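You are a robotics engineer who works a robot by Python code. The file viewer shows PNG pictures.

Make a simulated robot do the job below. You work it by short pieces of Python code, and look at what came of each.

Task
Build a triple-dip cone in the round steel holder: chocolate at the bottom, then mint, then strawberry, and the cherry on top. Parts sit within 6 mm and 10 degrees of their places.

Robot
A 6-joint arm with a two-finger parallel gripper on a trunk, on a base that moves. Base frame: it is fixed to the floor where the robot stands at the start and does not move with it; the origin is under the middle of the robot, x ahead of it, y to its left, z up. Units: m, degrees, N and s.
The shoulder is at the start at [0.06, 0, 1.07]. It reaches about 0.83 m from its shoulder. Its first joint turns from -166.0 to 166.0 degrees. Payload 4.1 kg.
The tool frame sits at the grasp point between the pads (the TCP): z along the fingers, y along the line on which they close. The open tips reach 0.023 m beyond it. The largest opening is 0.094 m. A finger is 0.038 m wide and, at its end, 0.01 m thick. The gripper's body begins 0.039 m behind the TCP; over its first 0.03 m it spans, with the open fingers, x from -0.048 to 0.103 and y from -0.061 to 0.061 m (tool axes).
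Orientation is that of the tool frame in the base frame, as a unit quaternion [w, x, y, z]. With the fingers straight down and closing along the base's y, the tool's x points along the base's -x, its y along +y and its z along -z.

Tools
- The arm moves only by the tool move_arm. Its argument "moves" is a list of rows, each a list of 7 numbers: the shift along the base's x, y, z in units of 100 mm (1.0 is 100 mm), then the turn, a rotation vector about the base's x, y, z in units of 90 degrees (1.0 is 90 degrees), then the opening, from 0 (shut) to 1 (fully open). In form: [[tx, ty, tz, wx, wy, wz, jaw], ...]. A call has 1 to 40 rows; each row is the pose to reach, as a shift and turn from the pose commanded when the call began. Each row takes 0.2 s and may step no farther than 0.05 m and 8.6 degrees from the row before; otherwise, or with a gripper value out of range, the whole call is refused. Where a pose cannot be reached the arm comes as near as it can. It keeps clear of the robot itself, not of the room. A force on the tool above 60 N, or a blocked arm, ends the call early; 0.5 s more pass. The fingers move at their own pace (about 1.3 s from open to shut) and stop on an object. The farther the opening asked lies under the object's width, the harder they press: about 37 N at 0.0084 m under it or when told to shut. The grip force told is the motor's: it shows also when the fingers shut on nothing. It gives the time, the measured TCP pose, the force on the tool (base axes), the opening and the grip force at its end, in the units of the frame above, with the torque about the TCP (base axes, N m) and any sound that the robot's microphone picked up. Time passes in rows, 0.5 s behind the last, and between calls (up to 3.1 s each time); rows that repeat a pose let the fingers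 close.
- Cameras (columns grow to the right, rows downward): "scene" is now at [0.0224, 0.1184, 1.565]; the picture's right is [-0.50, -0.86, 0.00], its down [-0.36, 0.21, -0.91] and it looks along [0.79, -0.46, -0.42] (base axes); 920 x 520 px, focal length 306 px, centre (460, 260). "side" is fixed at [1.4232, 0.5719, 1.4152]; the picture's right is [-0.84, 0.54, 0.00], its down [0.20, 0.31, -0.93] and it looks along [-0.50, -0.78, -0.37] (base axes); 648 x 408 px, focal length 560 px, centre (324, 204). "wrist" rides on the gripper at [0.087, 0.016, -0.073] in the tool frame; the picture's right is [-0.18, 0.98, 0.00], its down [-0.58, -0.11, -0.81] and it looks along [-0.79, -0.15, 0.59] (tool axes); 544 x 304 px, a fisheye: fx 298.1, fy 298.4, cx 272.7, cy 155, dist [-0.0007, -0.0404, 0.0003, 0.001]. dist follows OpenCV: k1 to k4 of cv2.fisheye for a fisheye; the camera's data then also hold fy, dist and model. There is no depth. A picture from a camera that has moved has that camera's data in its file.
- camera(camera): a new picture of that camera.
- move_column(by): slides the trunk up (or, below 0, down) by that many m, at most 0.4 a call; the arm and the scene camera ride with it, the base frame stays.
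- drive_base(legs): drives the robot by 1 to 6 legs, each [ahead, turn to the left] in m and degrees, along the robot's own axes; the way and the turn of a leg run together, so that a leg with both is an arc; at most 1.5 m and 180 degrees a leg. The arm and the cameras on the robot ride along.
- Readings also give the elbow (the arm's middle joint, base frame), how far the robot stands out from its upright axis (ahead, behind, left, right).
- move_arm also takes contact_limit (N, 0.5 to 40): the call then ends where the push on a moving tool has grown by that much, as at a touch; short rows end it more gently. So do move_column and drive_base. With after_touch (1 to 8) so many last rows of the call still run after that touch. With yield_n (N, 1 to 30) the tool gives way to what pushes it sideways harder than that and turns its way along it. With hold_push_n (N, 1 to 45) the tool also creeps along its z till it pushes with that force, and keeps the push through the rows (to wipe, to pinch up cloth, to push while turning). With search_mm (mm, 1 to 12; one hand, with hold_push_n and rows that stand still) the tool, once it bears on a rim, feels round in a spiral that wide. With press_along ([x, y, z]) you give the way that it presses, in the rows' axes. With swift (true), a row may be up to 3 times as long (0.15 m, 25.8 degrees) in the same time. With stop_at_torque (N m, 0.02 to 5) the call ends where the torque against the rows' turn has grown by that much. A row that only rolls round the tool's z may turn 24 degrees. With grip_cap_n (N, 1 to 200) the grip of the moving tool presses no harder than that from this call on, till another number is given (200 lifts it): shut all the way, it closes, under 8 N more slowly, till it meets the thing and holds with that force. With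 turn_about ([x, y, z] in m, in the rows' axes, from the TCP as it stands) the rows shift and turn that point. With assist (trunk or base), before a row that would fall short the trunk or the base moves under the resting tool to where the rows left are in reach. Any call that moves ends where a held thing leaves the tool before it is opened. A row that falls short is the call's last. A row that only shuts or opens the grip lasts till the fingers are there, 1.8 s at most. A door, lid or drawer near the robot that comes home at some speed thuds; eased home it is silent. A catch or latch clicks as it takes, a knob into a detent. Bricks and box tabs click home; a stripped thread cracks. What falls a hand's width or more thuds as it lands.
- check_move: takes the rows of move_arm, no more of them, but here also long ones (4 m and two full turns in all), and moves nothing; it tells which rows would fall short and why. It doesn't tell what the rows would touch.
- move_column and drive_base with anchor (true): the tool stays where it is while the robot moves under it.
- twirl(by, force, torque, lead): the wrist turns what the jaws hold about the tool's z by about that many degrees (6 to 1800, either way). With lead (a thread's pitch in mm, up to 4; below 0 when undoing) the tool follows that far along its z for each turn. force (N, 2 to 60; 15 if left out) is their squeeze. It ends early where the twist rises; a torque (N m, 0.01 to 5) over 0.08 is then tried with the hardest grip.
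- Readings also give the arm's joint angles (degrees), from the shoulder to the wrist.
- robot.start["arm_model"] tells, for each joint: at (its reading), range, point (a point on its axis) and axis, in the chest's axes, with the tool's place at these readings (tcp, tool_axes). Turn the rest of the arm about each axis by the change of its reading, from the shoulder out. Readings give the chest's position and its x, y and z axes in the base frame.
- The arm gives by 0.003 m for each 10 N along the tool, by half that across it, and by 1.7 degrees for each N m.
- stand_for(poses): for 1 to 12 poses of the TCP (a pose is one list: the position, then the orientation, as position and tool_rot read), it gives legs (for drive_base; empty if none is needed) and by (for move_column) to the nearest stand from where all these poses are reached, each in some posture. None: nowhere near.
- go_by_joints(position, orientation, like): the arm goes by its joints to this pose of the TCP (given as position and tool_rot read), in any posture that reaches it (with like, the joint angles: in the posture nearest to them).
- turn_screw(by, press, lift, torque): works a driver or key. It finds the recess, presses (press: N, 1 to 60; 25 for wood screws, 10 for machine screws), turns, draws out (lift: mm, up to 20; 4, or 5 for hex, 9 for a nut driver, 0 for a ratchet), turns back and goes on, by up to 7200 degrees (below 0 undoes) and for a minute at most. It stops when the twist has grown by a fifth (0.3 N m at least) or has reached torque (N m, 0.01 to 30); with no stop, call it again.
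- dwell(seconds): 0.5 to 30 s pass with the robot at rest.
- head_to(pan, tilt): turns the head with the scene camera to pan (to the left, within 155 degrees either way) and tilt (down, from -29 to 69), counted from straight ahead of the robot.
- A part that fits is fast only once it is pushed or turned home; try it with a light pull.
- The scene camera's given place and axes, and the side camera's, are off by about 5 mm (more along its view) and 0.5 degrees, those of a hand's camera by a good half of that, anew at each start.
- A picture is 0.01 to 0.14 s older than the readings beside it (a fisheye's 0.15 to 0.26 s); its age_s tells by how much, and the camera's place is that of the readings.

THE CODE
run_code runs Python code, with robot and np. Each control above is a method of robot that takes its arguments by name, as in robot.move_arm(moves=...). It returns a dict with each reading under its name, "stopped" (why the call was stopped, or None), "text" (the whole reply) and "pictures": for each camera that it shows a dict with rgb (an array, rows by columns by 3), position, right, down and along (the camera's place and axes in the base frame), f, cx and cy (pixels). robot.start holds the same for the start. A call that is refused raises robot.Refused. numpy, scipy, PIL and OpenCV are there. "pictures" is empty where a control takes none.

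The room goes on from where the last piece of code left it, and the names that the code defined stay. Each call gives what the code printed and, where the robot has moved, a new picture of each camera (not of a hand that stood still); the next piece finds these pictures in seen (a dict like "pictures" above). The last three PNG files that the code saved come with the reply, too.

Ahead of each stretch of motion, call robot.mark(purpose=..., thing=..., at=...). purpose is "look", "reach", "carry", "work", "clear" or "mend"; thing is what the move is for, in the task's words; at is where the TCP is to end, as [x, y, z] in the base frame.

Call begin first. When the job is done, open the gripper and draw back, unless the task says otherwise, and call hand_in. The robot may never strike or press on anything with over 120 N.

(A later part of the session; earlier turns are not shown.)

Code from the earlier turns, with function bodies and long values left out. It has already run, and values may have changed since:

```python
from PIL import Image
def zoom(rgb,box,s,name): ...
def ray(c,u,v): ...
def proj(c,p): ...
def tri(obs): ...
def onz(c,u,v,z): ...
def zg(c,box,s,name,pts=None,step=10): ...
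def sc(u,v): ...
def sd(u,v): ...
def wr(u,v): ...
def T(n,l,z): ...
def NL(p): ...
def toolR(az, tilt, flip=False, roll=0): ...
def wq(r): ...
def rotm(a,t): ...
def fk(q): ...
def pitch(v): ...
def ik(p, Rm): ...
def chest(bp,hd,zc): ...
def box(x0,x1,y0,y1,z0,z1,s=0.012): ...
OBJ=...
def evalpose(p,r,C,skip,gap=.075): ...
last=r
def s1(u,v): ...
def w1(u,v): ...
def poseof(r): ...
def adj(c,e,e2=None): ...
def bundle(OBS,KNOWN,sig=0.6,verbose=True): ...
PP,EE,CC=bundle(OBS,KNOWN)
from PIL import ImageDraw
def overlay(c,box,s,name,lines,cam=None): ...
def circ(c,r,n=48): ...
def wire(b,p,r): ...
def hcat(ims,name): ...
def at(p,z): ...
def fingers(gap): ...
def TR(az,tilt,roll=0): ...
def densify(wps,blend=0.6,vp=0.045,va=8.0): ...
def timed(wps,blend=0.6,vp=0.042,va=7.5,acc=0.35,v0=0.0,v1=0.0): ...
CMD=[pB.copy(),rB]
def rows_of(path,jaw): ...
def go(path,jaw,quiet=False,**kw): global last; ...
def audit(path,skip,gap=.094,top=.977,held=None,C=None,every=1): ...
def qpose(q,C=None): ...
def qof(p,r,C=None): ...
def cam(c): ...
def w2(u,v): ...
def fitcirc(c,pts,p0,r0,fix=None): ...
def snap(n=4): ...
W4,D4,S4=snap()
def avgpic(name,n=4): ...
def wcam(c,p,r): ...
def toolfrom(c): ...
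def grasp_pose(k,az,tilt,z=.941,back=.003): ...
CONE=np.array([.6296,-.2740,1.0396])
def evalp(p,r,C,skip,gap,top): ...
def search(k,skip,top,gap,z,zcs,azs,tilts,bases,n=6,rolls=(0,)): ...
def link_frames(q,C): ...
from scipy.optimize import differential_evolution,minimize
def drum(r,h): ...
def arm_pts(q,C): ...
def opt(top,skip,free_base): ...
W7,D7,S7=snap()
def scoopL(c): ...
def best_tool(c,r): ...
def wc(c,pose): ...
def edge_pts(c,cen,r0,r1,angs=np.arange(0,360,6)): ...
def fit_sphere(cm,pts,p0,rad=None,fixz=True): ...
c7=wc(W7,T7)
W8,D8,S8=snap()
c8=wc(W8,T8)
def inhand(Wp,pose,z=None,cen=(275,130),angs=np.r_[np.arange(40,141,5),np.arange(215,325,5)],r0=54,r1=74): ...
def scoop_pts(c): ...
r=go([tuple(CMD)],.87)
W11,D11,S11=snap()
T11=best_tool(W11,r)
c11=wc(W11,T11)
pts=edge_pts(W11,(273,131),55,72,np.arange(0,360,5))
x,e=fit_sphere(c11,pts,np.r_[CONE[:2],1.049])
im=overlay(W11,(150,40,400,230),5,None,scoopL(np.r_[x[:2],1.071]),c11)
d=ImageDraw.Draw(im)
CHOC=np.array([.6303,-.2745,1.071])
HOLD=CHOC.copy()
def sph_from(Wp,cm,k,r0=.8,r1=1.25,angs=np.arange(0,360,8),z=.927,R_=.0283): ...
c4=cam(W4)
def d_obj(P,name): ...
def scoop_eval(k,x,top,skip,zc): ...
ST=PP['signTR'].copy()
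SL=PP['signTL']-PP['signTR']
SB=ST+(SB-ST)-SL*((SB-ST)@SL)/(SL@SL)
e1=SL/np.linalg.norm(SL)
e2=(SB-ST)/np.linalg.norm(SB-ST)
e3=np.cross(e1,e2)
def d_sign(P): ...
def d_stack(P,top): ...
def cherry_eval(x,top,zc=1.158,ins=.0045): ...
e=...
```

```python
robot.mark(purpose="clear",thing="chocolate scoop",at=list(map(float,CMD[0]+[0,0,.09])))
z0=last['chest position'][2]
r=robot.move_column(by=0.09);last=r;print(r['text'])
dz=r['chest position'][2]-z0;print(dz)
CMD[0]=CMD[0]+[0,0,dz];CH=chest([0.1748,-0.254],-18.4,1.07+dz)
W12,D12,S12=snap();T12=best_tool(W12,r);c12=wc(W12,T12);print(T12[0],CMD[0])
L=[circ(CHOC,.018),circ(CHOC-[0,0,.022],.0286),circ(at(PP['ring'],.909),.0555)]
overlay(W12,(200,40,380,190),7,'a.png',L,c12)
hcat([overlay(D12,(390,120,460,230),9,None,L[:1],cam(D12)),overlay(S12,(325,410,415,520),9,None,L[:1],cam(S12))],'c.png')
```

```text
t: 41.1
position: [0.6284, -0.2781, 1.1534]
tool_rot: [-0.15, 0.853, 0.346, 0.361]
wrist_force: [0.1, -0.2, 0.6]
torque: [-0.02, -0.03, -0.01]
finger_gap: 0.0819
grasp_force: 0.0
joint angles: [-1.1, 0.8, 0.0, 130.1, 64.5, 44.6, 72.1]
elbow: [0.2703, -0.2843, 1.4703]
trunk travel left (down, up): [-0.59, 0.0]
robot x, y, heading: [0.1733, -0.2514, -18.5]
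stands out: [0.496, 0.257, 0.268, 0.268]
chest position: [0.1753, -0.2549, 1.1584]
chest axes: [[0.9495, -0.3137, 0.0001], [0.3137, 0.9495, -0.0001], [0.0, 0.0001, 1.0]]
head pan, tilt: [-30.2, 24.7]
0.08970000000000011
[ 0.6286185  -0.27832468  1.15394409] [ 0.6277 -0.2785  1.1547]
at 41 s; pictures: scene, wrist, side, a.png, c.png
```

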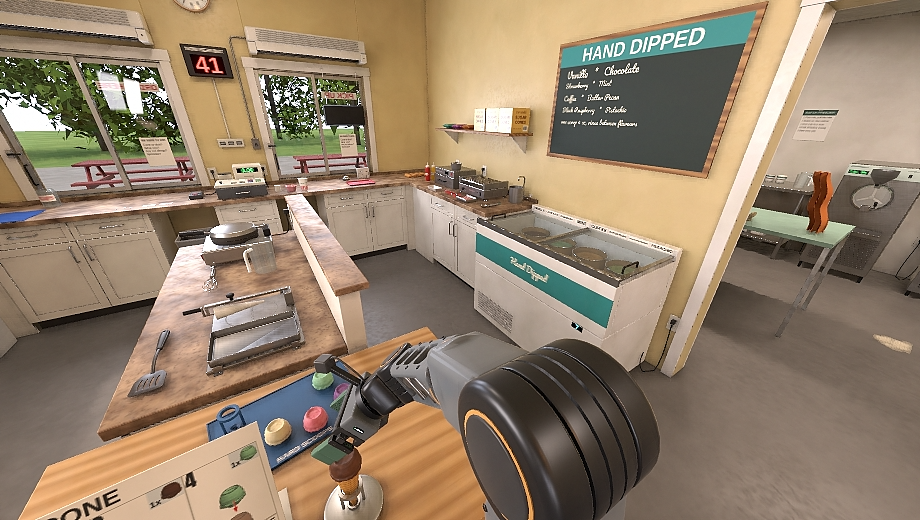

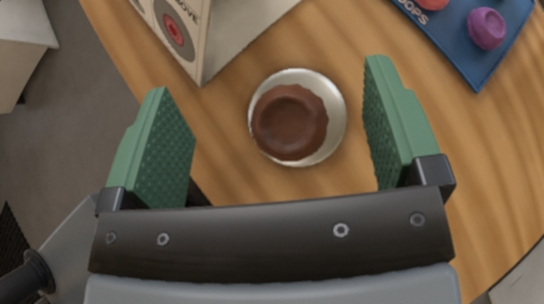

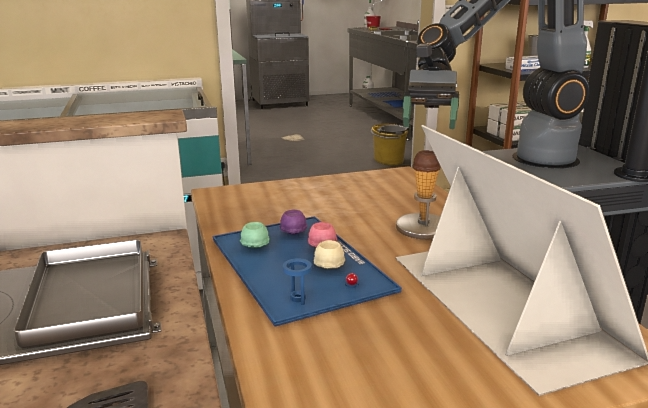

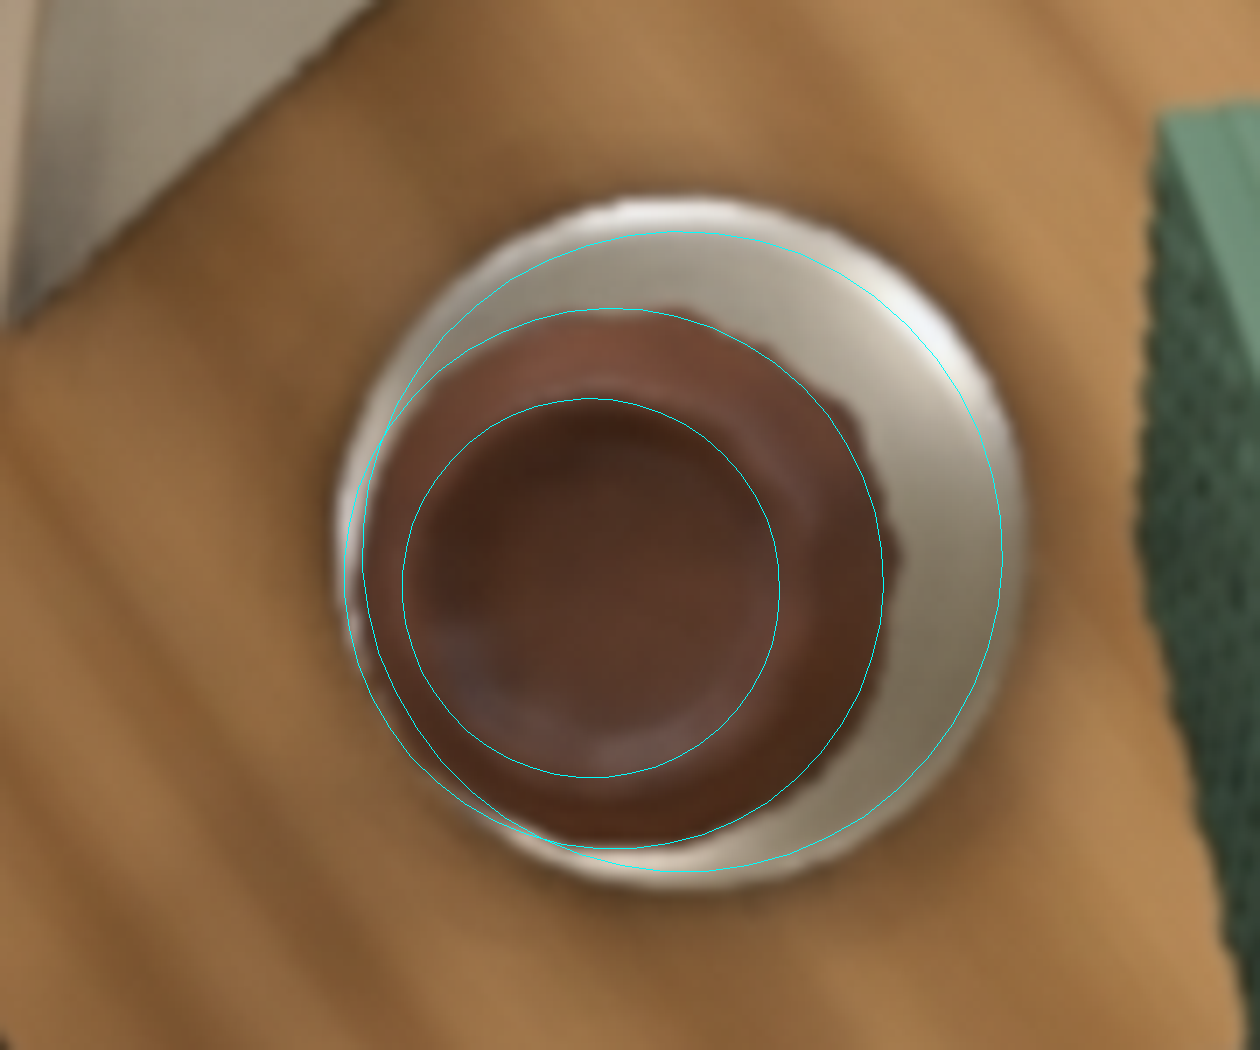

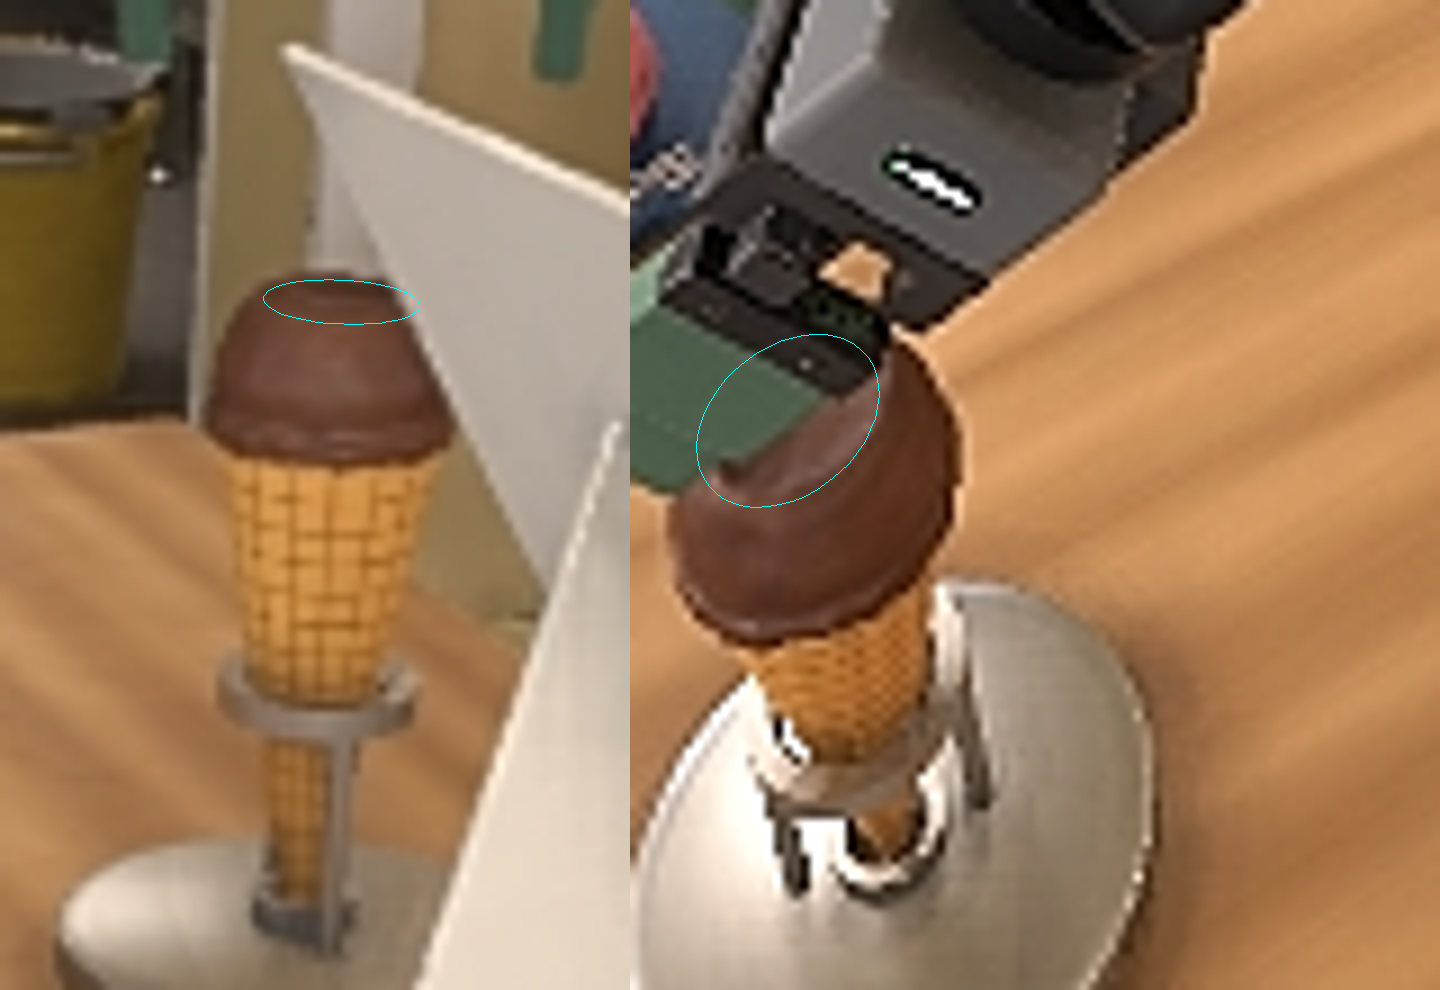

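```python
CHOC=np.array([.6307,-.2746,1.071]);HOLD=CHOC.copy()
PP['mint']=np.array([.9874,-.3848,.949]);OBJ['mint']=PP['mint']
CINM=np.array([-.012,0,.016])
rgm=TR(17.5,44);pgm=at(PP['mint'],.927)-rgm.apply(CINM)
print(evalp(pgm,rgm,CH,['mint'],.08,1.071))
hm=T(np.cos(np.radians(17.5)),np.sin(np.radians(17.5)),0)
prem=pgm+[0,0,.038]-hm*.010
wps=[tuple(CMD),(T(.82,-.105,1.135),TR(40,45)),(prem+[0,0,.04]-hm*.04,TR(21,44)),(prem,rgm)]
path=timed(wps,blend=.7,vp=.042,acc=.3);audit(path+[(pgm,rgm)],['mint'],gap=.082,top=1.071)
print(robot.check_move(moves=rows_of(path+[(pgm,rgm)],.87))['text'])
```

```text
(array([ -7.9893739 ,  82.58415561,  28.93561568,  19.2997867 ,
        26.43943287, 153.74587904]), np.float64(0.6465377800183786), np.float64(0.14039225091705299), np.float64(0.007829121795973983), np.float64(0.05826863307259783))
0 [ 0.687 -0.099  1.154] [ -1   2 129  65  44  72] sign arm 0.245 hand 0.100 | straw 0.251 | stack arm 0.192 hand 0.055 | zmin 1.124 
1 [ 0.707 -0.1    1.151] [ -2   5 126  66  41  74] sign arm 0.236 hand 0.087 | straw 0.238 | stack arm 0.185 hand 0.051 | zmin 1.121 
2 [ 0.739 -0.101  1.146] [ -3   9 122  67  38  77] sign arm 0.222 hand 0.070 | straw 0.217 | stack arm 0.174 hand 0.048 | zmin 1.117 
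3 [ 0.78  -0.103  1.14 ] [ -4  15 115  67  33  83] sign arm 0.205 hand 0.069 | straw 0.194 | stack arm 0.164 hand 0.064 | zmin 1.110 
4 [ 0.82  -0.105  1.13 ] [ -5  21 108  66  29  88] sign arm 0.190 hand 0.086 | straw 0.172 | stack arm 0.155 hand 0.083 | zmin 1.100 
5 [ 0.858 -0.108  1.112] [ -5  27 102  65  26  92] sign arm 0.177 hand 0.109 | purple 0.144 | stack arm 0.146 hand 0.099 | zmin 1.082 
6 [ 0.894 -0.111  1.091] [-5 34 94 63 23 97] sign arm 0.169 hand 0.131 | purple 0.113 | stack arm 0.140 hand 0.115 | zmin 1.061 
7 [ 0.93  -0.113  1.07 ] [ -6  41  85  58  21 105] sign arm 0.166 hand 0.150 | straw 0.090 | stack arm 0.142 hand 0.133 | zmin 1.040 
8 [ 0.965 -0.116  1.048] [ -6  49  75  49  20 116] sign arm 0.167 hand 0.175 | straw 0.068 | stack arm 0.151 hand 0.148 | zmin 1.018 
9 [ 1.    -0.116  1.025] [ -6  58  64  38  20 130] sign arm 0.158 hand 0.193 | purple 0.059 | stack arm 0.147 hand 0.168 | zmin 0.995 
10 [ 1.024 -0.112  1.004] [ -7  65  53  29  21 142] sign arm 0.148 hand 0.208 | purple 0.051 | stack arm 0.136 hand 0.184 | zmin 0.974 
11 [ 1.038 -0.109  0.99 ] [ -8  71  45  24  23 149] sign arm 0.143 hand 0.217 | purple 0.038 | stack arm 0.117 hand 0.195 | zmin 0.960 
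12 [ 1.043 -0.107  0.985] [ -8  73  41  22  24 151] sign arm 0.141 hand 0.221 | purple 0.032 | stack arm 0.106 hand 0.199 | zmin 0.955 
13 [ 1.052 -0.104  0.947] [ -8  83  29  19  26 154] sign arm 0.140 hand 0.241 | purple 0.008 | stack arm 0.058 hand 0.205 | zmin 0.917 
every row is in reach
at 41 s; pictures: scene, wrist, side
```

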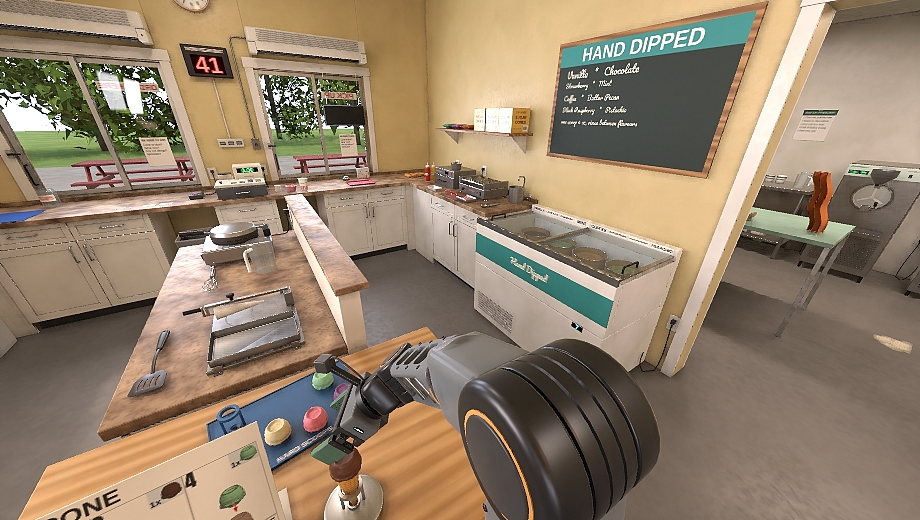

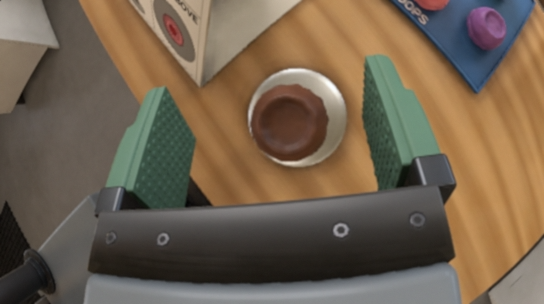

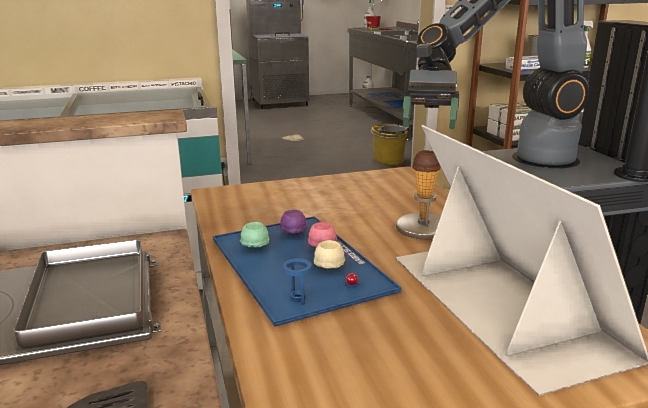

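```python
robot.mark(purpose="reach",thing="mint scoop",at=list(map(float,pgm)))
r=go(path,.87)
W13,D13,S13=snap();T13=best_tool(W13,r);c13=wc(W13,T13);print(T13[0],CMD[0])
def show_fit(Wp,cm,c,pts,box,s,name,extra=()):
    im=overlay(Wp,box,s,None,scoopL(c)[:2]+list(extra),cm);d=ImageDraw.Draw(im)
    for u,v in pts: d.ellipse([(u-box[0]+.5)*s-2,(v-box[1]+.5)*s-2,(u-box[0]+.5)*s+2,(v-box[1]+.5)*s+2],fill=(255,255,0))
    im.save(name)
uv=proj(c13,at(PP['mint'],.927));pts=edge_pts(W13,uv,40,60)
x,e=fit_sphere(c13,pts,at(PP['mint'],.927));print(x,e)
show_fit(W13,c13,np.r_[x[:2],.949],pts,(190,30,410,230),5,'a.png',scoopL(PP['purple'])[1:])
```

```text
t: 44.1
position: [0.9752, -0.3846, 0.9855]
tool_rot: [-0.006, 0.928, 0.016, 0.373]
wrist_force: [-0.2, -0.1, -0.3]
torque: [-0.02, 0.02, 0.02]
finger_gap: 0.0819
grasp_force: 0.1
joint angles: [-7.7, 72.2, 0.0, 42.3, 21.5, 23.8, 151.0]
elbow: [0.5363, -0.3315, 1.2196]
joints allow a turn about the tool's z of: [20.0, -320.0]
trunk travel left (down, up): [-0.59, 0.0]
robot x, y, heading: [0.1732, -0.2514, -18.5]
stands out: [0.844, 0.257, 0.268, 0.268]
chest position: [0.1753, -0.255, 1.1585]
chest axes: [[0.9495, -0.3137, 0.0], [0.3137, 0.9495, 0.0], [0.0, 0.0, 1.0]]
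head pan, tilt: [-30.2, 24.7]
err mm [0.3 0.6 0.7] deg [-0.05  0.2   0.16]
[ 0.97449759 -0.38451829  0.98546403] [ 0.9749237  -0.38519208  0.98484534]
[ 0.98722269 -0.3864957   0.02891768] 3.532346301869264
at 44 s; pictures: scene, wrist, side, a.png
```

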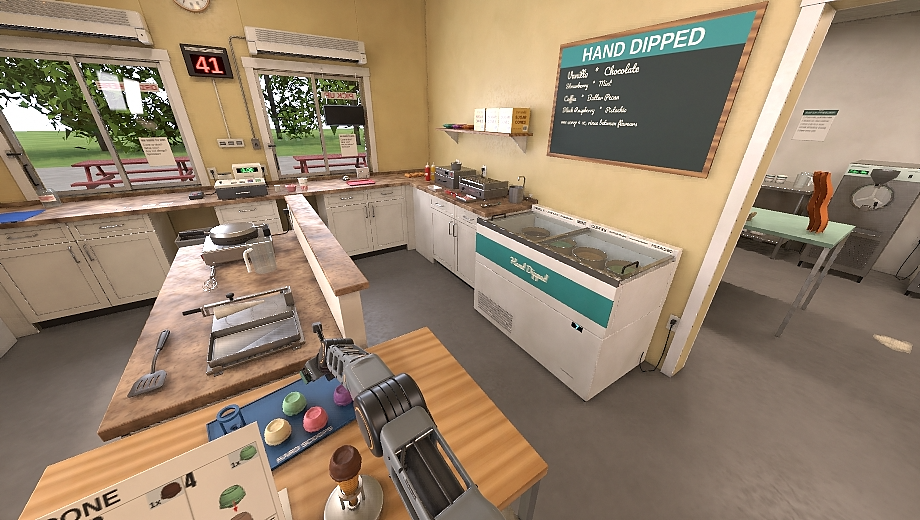

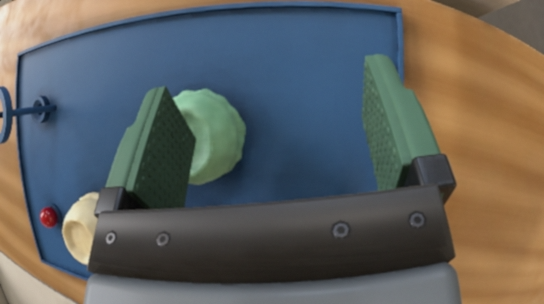

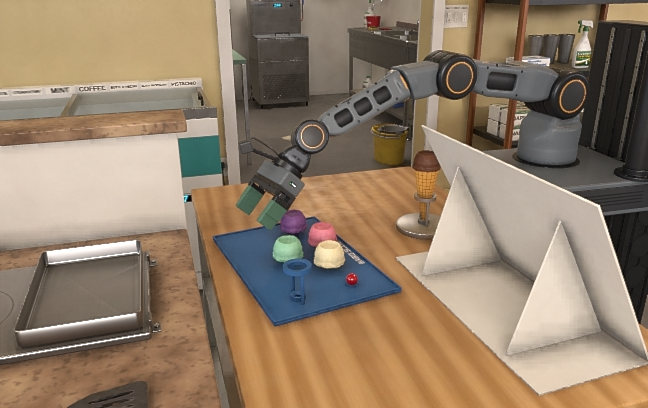

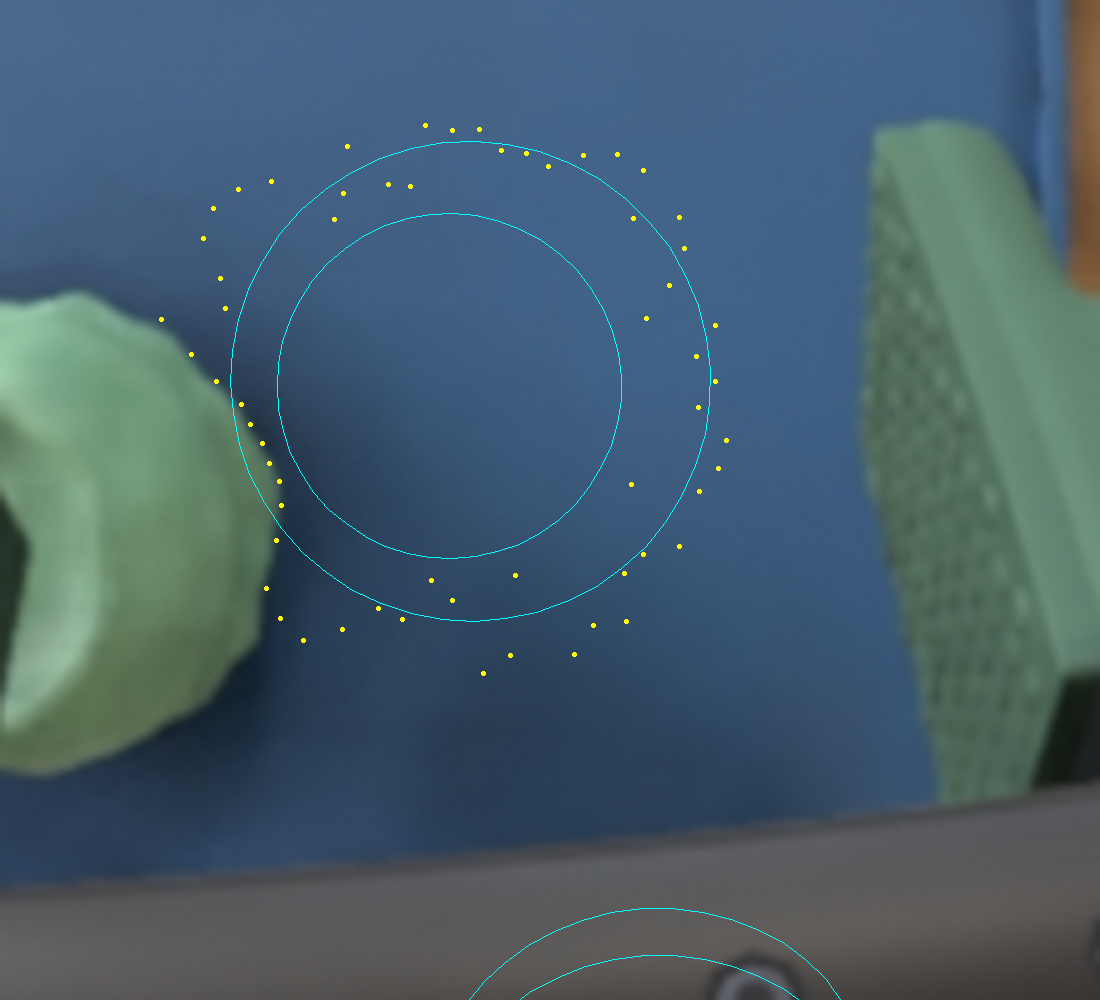

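```python
print({k:v for k,v in last.items() if k not in('pictures','text','chest axes')})
Wn,Dn_,Sn=snap(3)
print('still moving?',np.abs(Dn_['rgb'].astype(int)-D13['rgb'].astype(int))[200:300,230:380].max())
Ls=[circ(PP[k],.018) for k in('straw','van','purple','mint')]+[circ(CHOC,.018),[PP['cherry']]]
overlay(D13,(220,140,460,320),5,'a.png',Ls,cam(D13))
overlay(S13,(220,360,400,520),6,'b.png',Ls,cam(S13))
zg(W13,(30,60,270,280),5,'c.png')
```

```text
{'stopped': None, 't': 44.1, 'position': [0.9752, -0.3846, 0.9855], 'tool_rot': [-0.006, 0.928, 0.016, 0.373], 'wrist_force': [-0.2, -0.1, -0.3], 'torque': [-0.02, 0.02, 0.02], 'finger_gap': 0.0819, 'grasp_force': 0.1, 'joint angles': [-7.7, 72.2, 0.0, 42.3, 21.5, 23.8, 151.0], 'elbow': [0.5363, -0.3315, 1.2196], "joints allow a turn about the tool's z of": [20.0, -320.0], 'trunk travel left (down, up)': [-0.59, 0.0], 'robot x, y, heading': [0.1732, -0.2514, -18.5], 'stands out': [0.844, 0.257, 0.268, 0.268], 'chest position': [0.1753, -0.255, 1.1585], 'head pan, tilt': [-30.2, 24.7]}
still moving? 3
at 44 s; pictures: a.png, b.png, c.png
```

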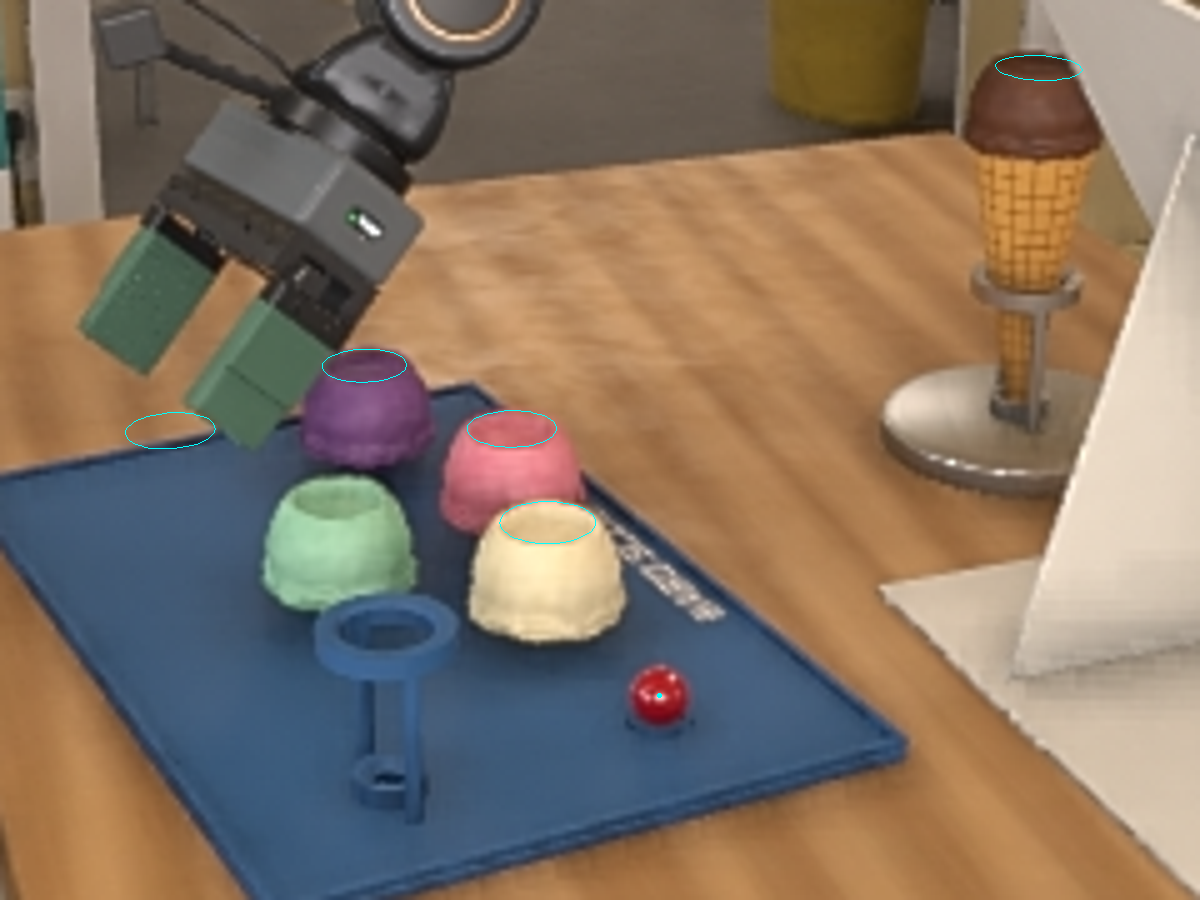

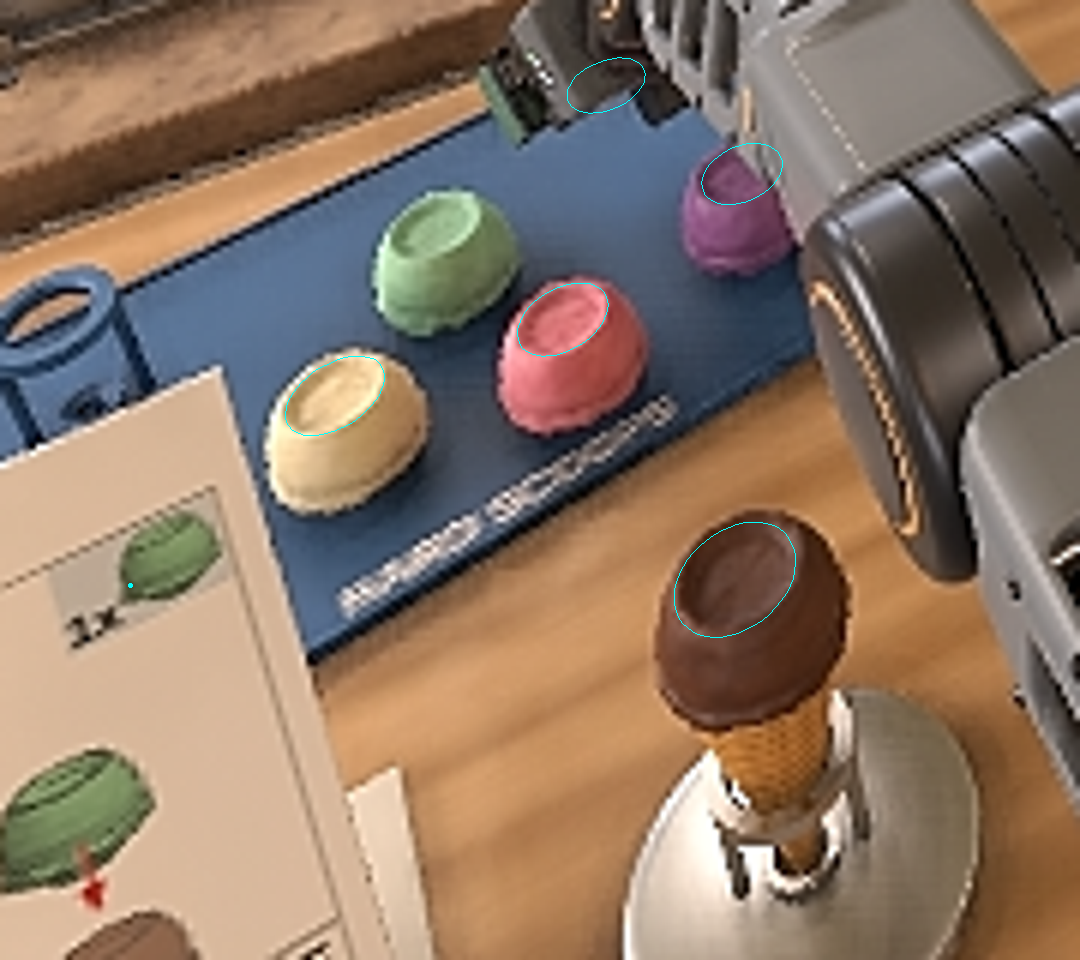

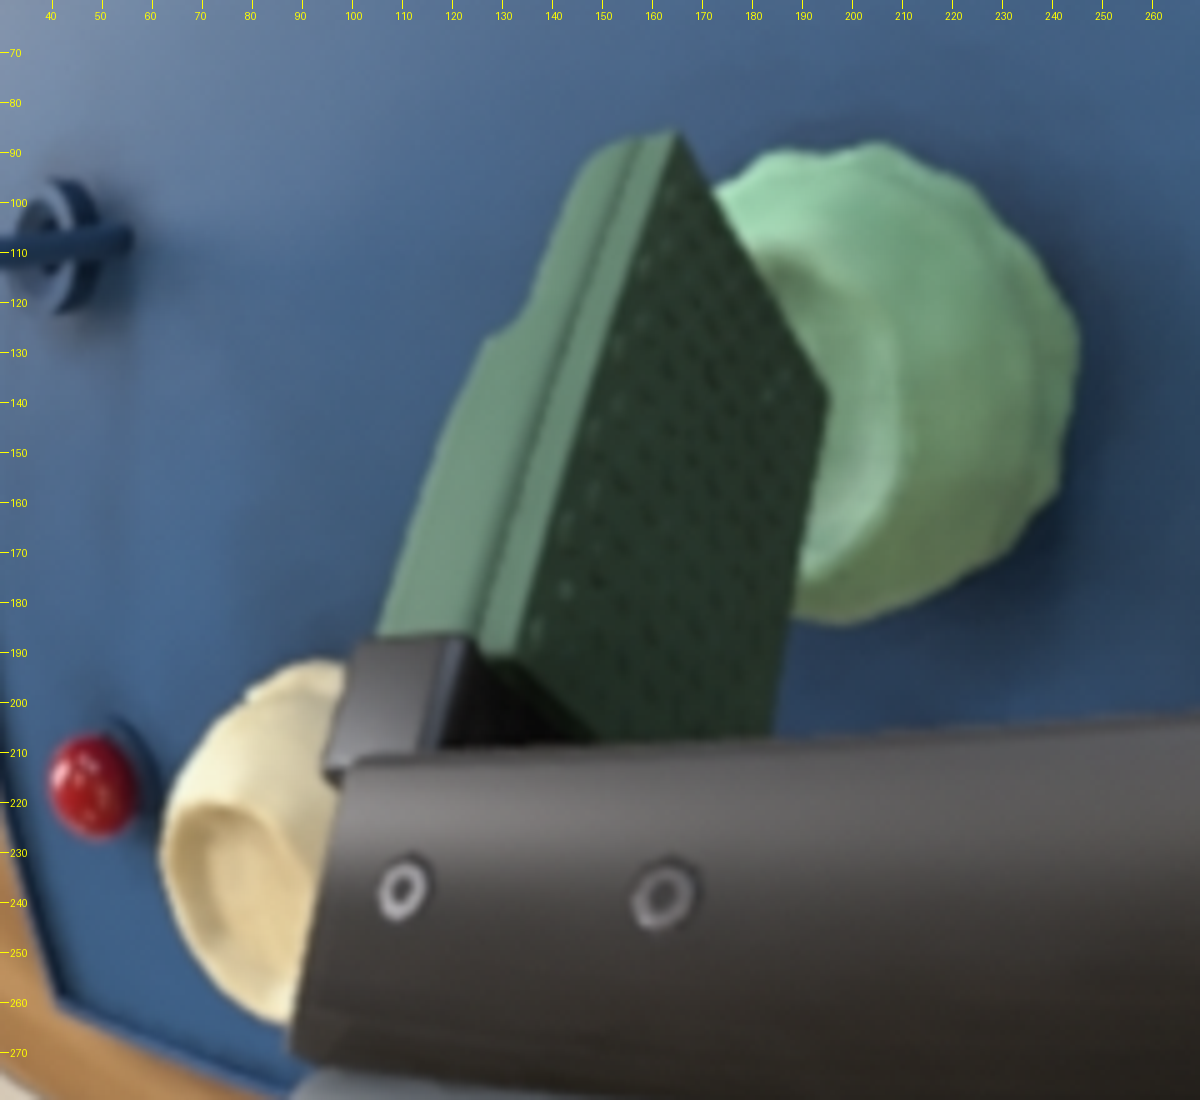

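```python
o1=(cam(D13),220+338/5-.5,140+497/5-.5);o2=(cam(S13),220+436/6-.5,360+225/6-.5)
print(tri([o1,o2]),onz(*o1,.949),onz(*o2,.949))
print('wrist',onz(c13,197,136,.92),W13['age_s'],D13['age_s'],S13['age_s'],Wn['age_s'])
Wm,Dm,Sm=snap(3)
hcat([Image.fromarray(W13['rgb']),Image.fromarray(Wm['rgb'])],'a.png')
hcat([overlay(D13,(220,190,380,310),4,None,[]),overlay(Dm,(220,190,380,310),4,None,[])],'b.png')
print(np.abs(Wm['rgb'].astype(int)-W13['rgb'].astype(int)).max(),np.abs(Dm['rgb'].astype(int)-D13['rgb'].astype(int)).max())
```

```text
(array([ 0.96173679, -0.29238065,  0.95013216]), [array([-0.2, -0.2]), array([-0.1,  0.2])]) [ 0.96069734 -0.29340281  0.949     ] [ 0.96360705 -0.29306293  0.949     ]
wrist [ 0.97395406 -0.32900353  0.92      ] 0.204 0.028 0.03 0.204
8 3
at 44 s; pictures: a.png, b.png
```

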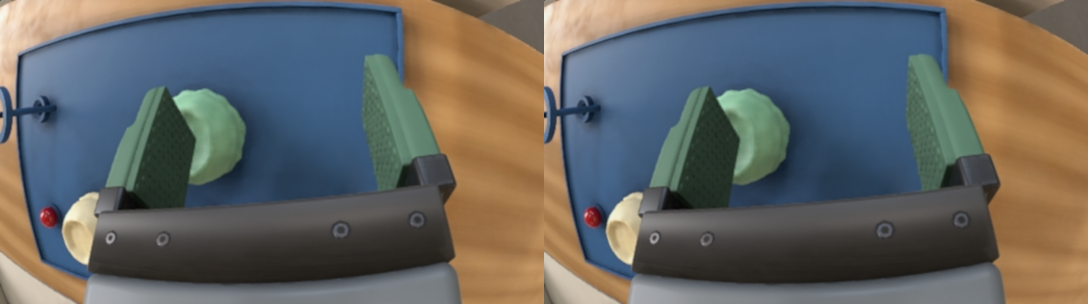

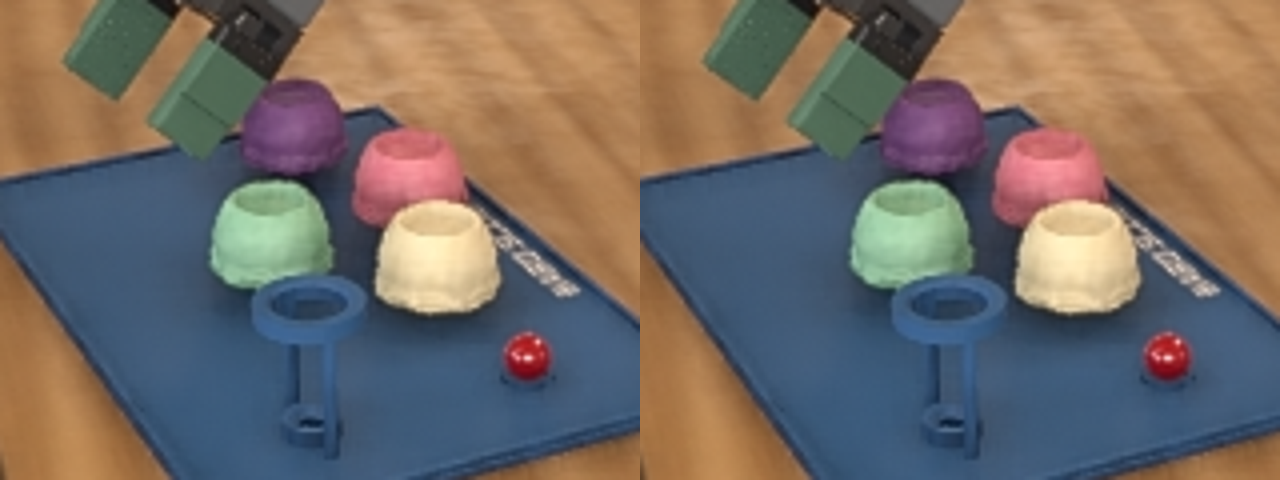

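```python
r=robot.dwell(seconds=1.0);last=r;print(r['text'])
W14,D14,S14=snap();T14=best_tool(W14,r);c14=wc(W14,T14)
mp=np.array([.9617,-.2924,.9495])
Ls=[circ(PP[k],.018) for k in('straw','van','purple')]+[circ(mp,.018),circ(CHOC,.018),[PP['cherry']]]
overlay(D14,(220,140,460,320),5,'a.png',Ls,cam(D14))
overlay(S14,(220,360,400,520),6,'b.png',Ls,cam(S14))
overlay(W14,(0,30,300,304),4,'c.png',Ls+scoopL(mp),c14)
```

```text
t: 45.1
position: [0.9753, -0.3848, 0.9856]
tool_rot: [-0.005, 0.927, 0.015, 0.374]
wrist_force: [-0.7, 0.2, -0.4]
mean force: [-0.24, 0.16, -0.22]
torque: [0.0, 0.02, -0.05]
finger_gap: 0.0819
grasp_force: 0.3
joint angles: [-7.7, 72.2, 0.0, 42.4, 21.6, 23.7, 150.9]
elbow: [0.5363, -0.3315, 1.2196]
trunk travel left (down, up): [-0.59, 0.0]
robot x, y, heading: [0.1733, -0.2514, -18.5]
stands out: [0.844, 0.257, 0.268, 0.268]
chest position: [0.1754, -0.255, 1.1585]
chest axes: [[0.9495, -0.3137, 0.0], [0.3137, 0.9495, -0.0001], [0.0001, 0.0001, 1.0]]
head pan, tilt: [-30.2, 24.7]
at 45 s; pictures: scene, wrist, side, a.png, b.png, c.png
```

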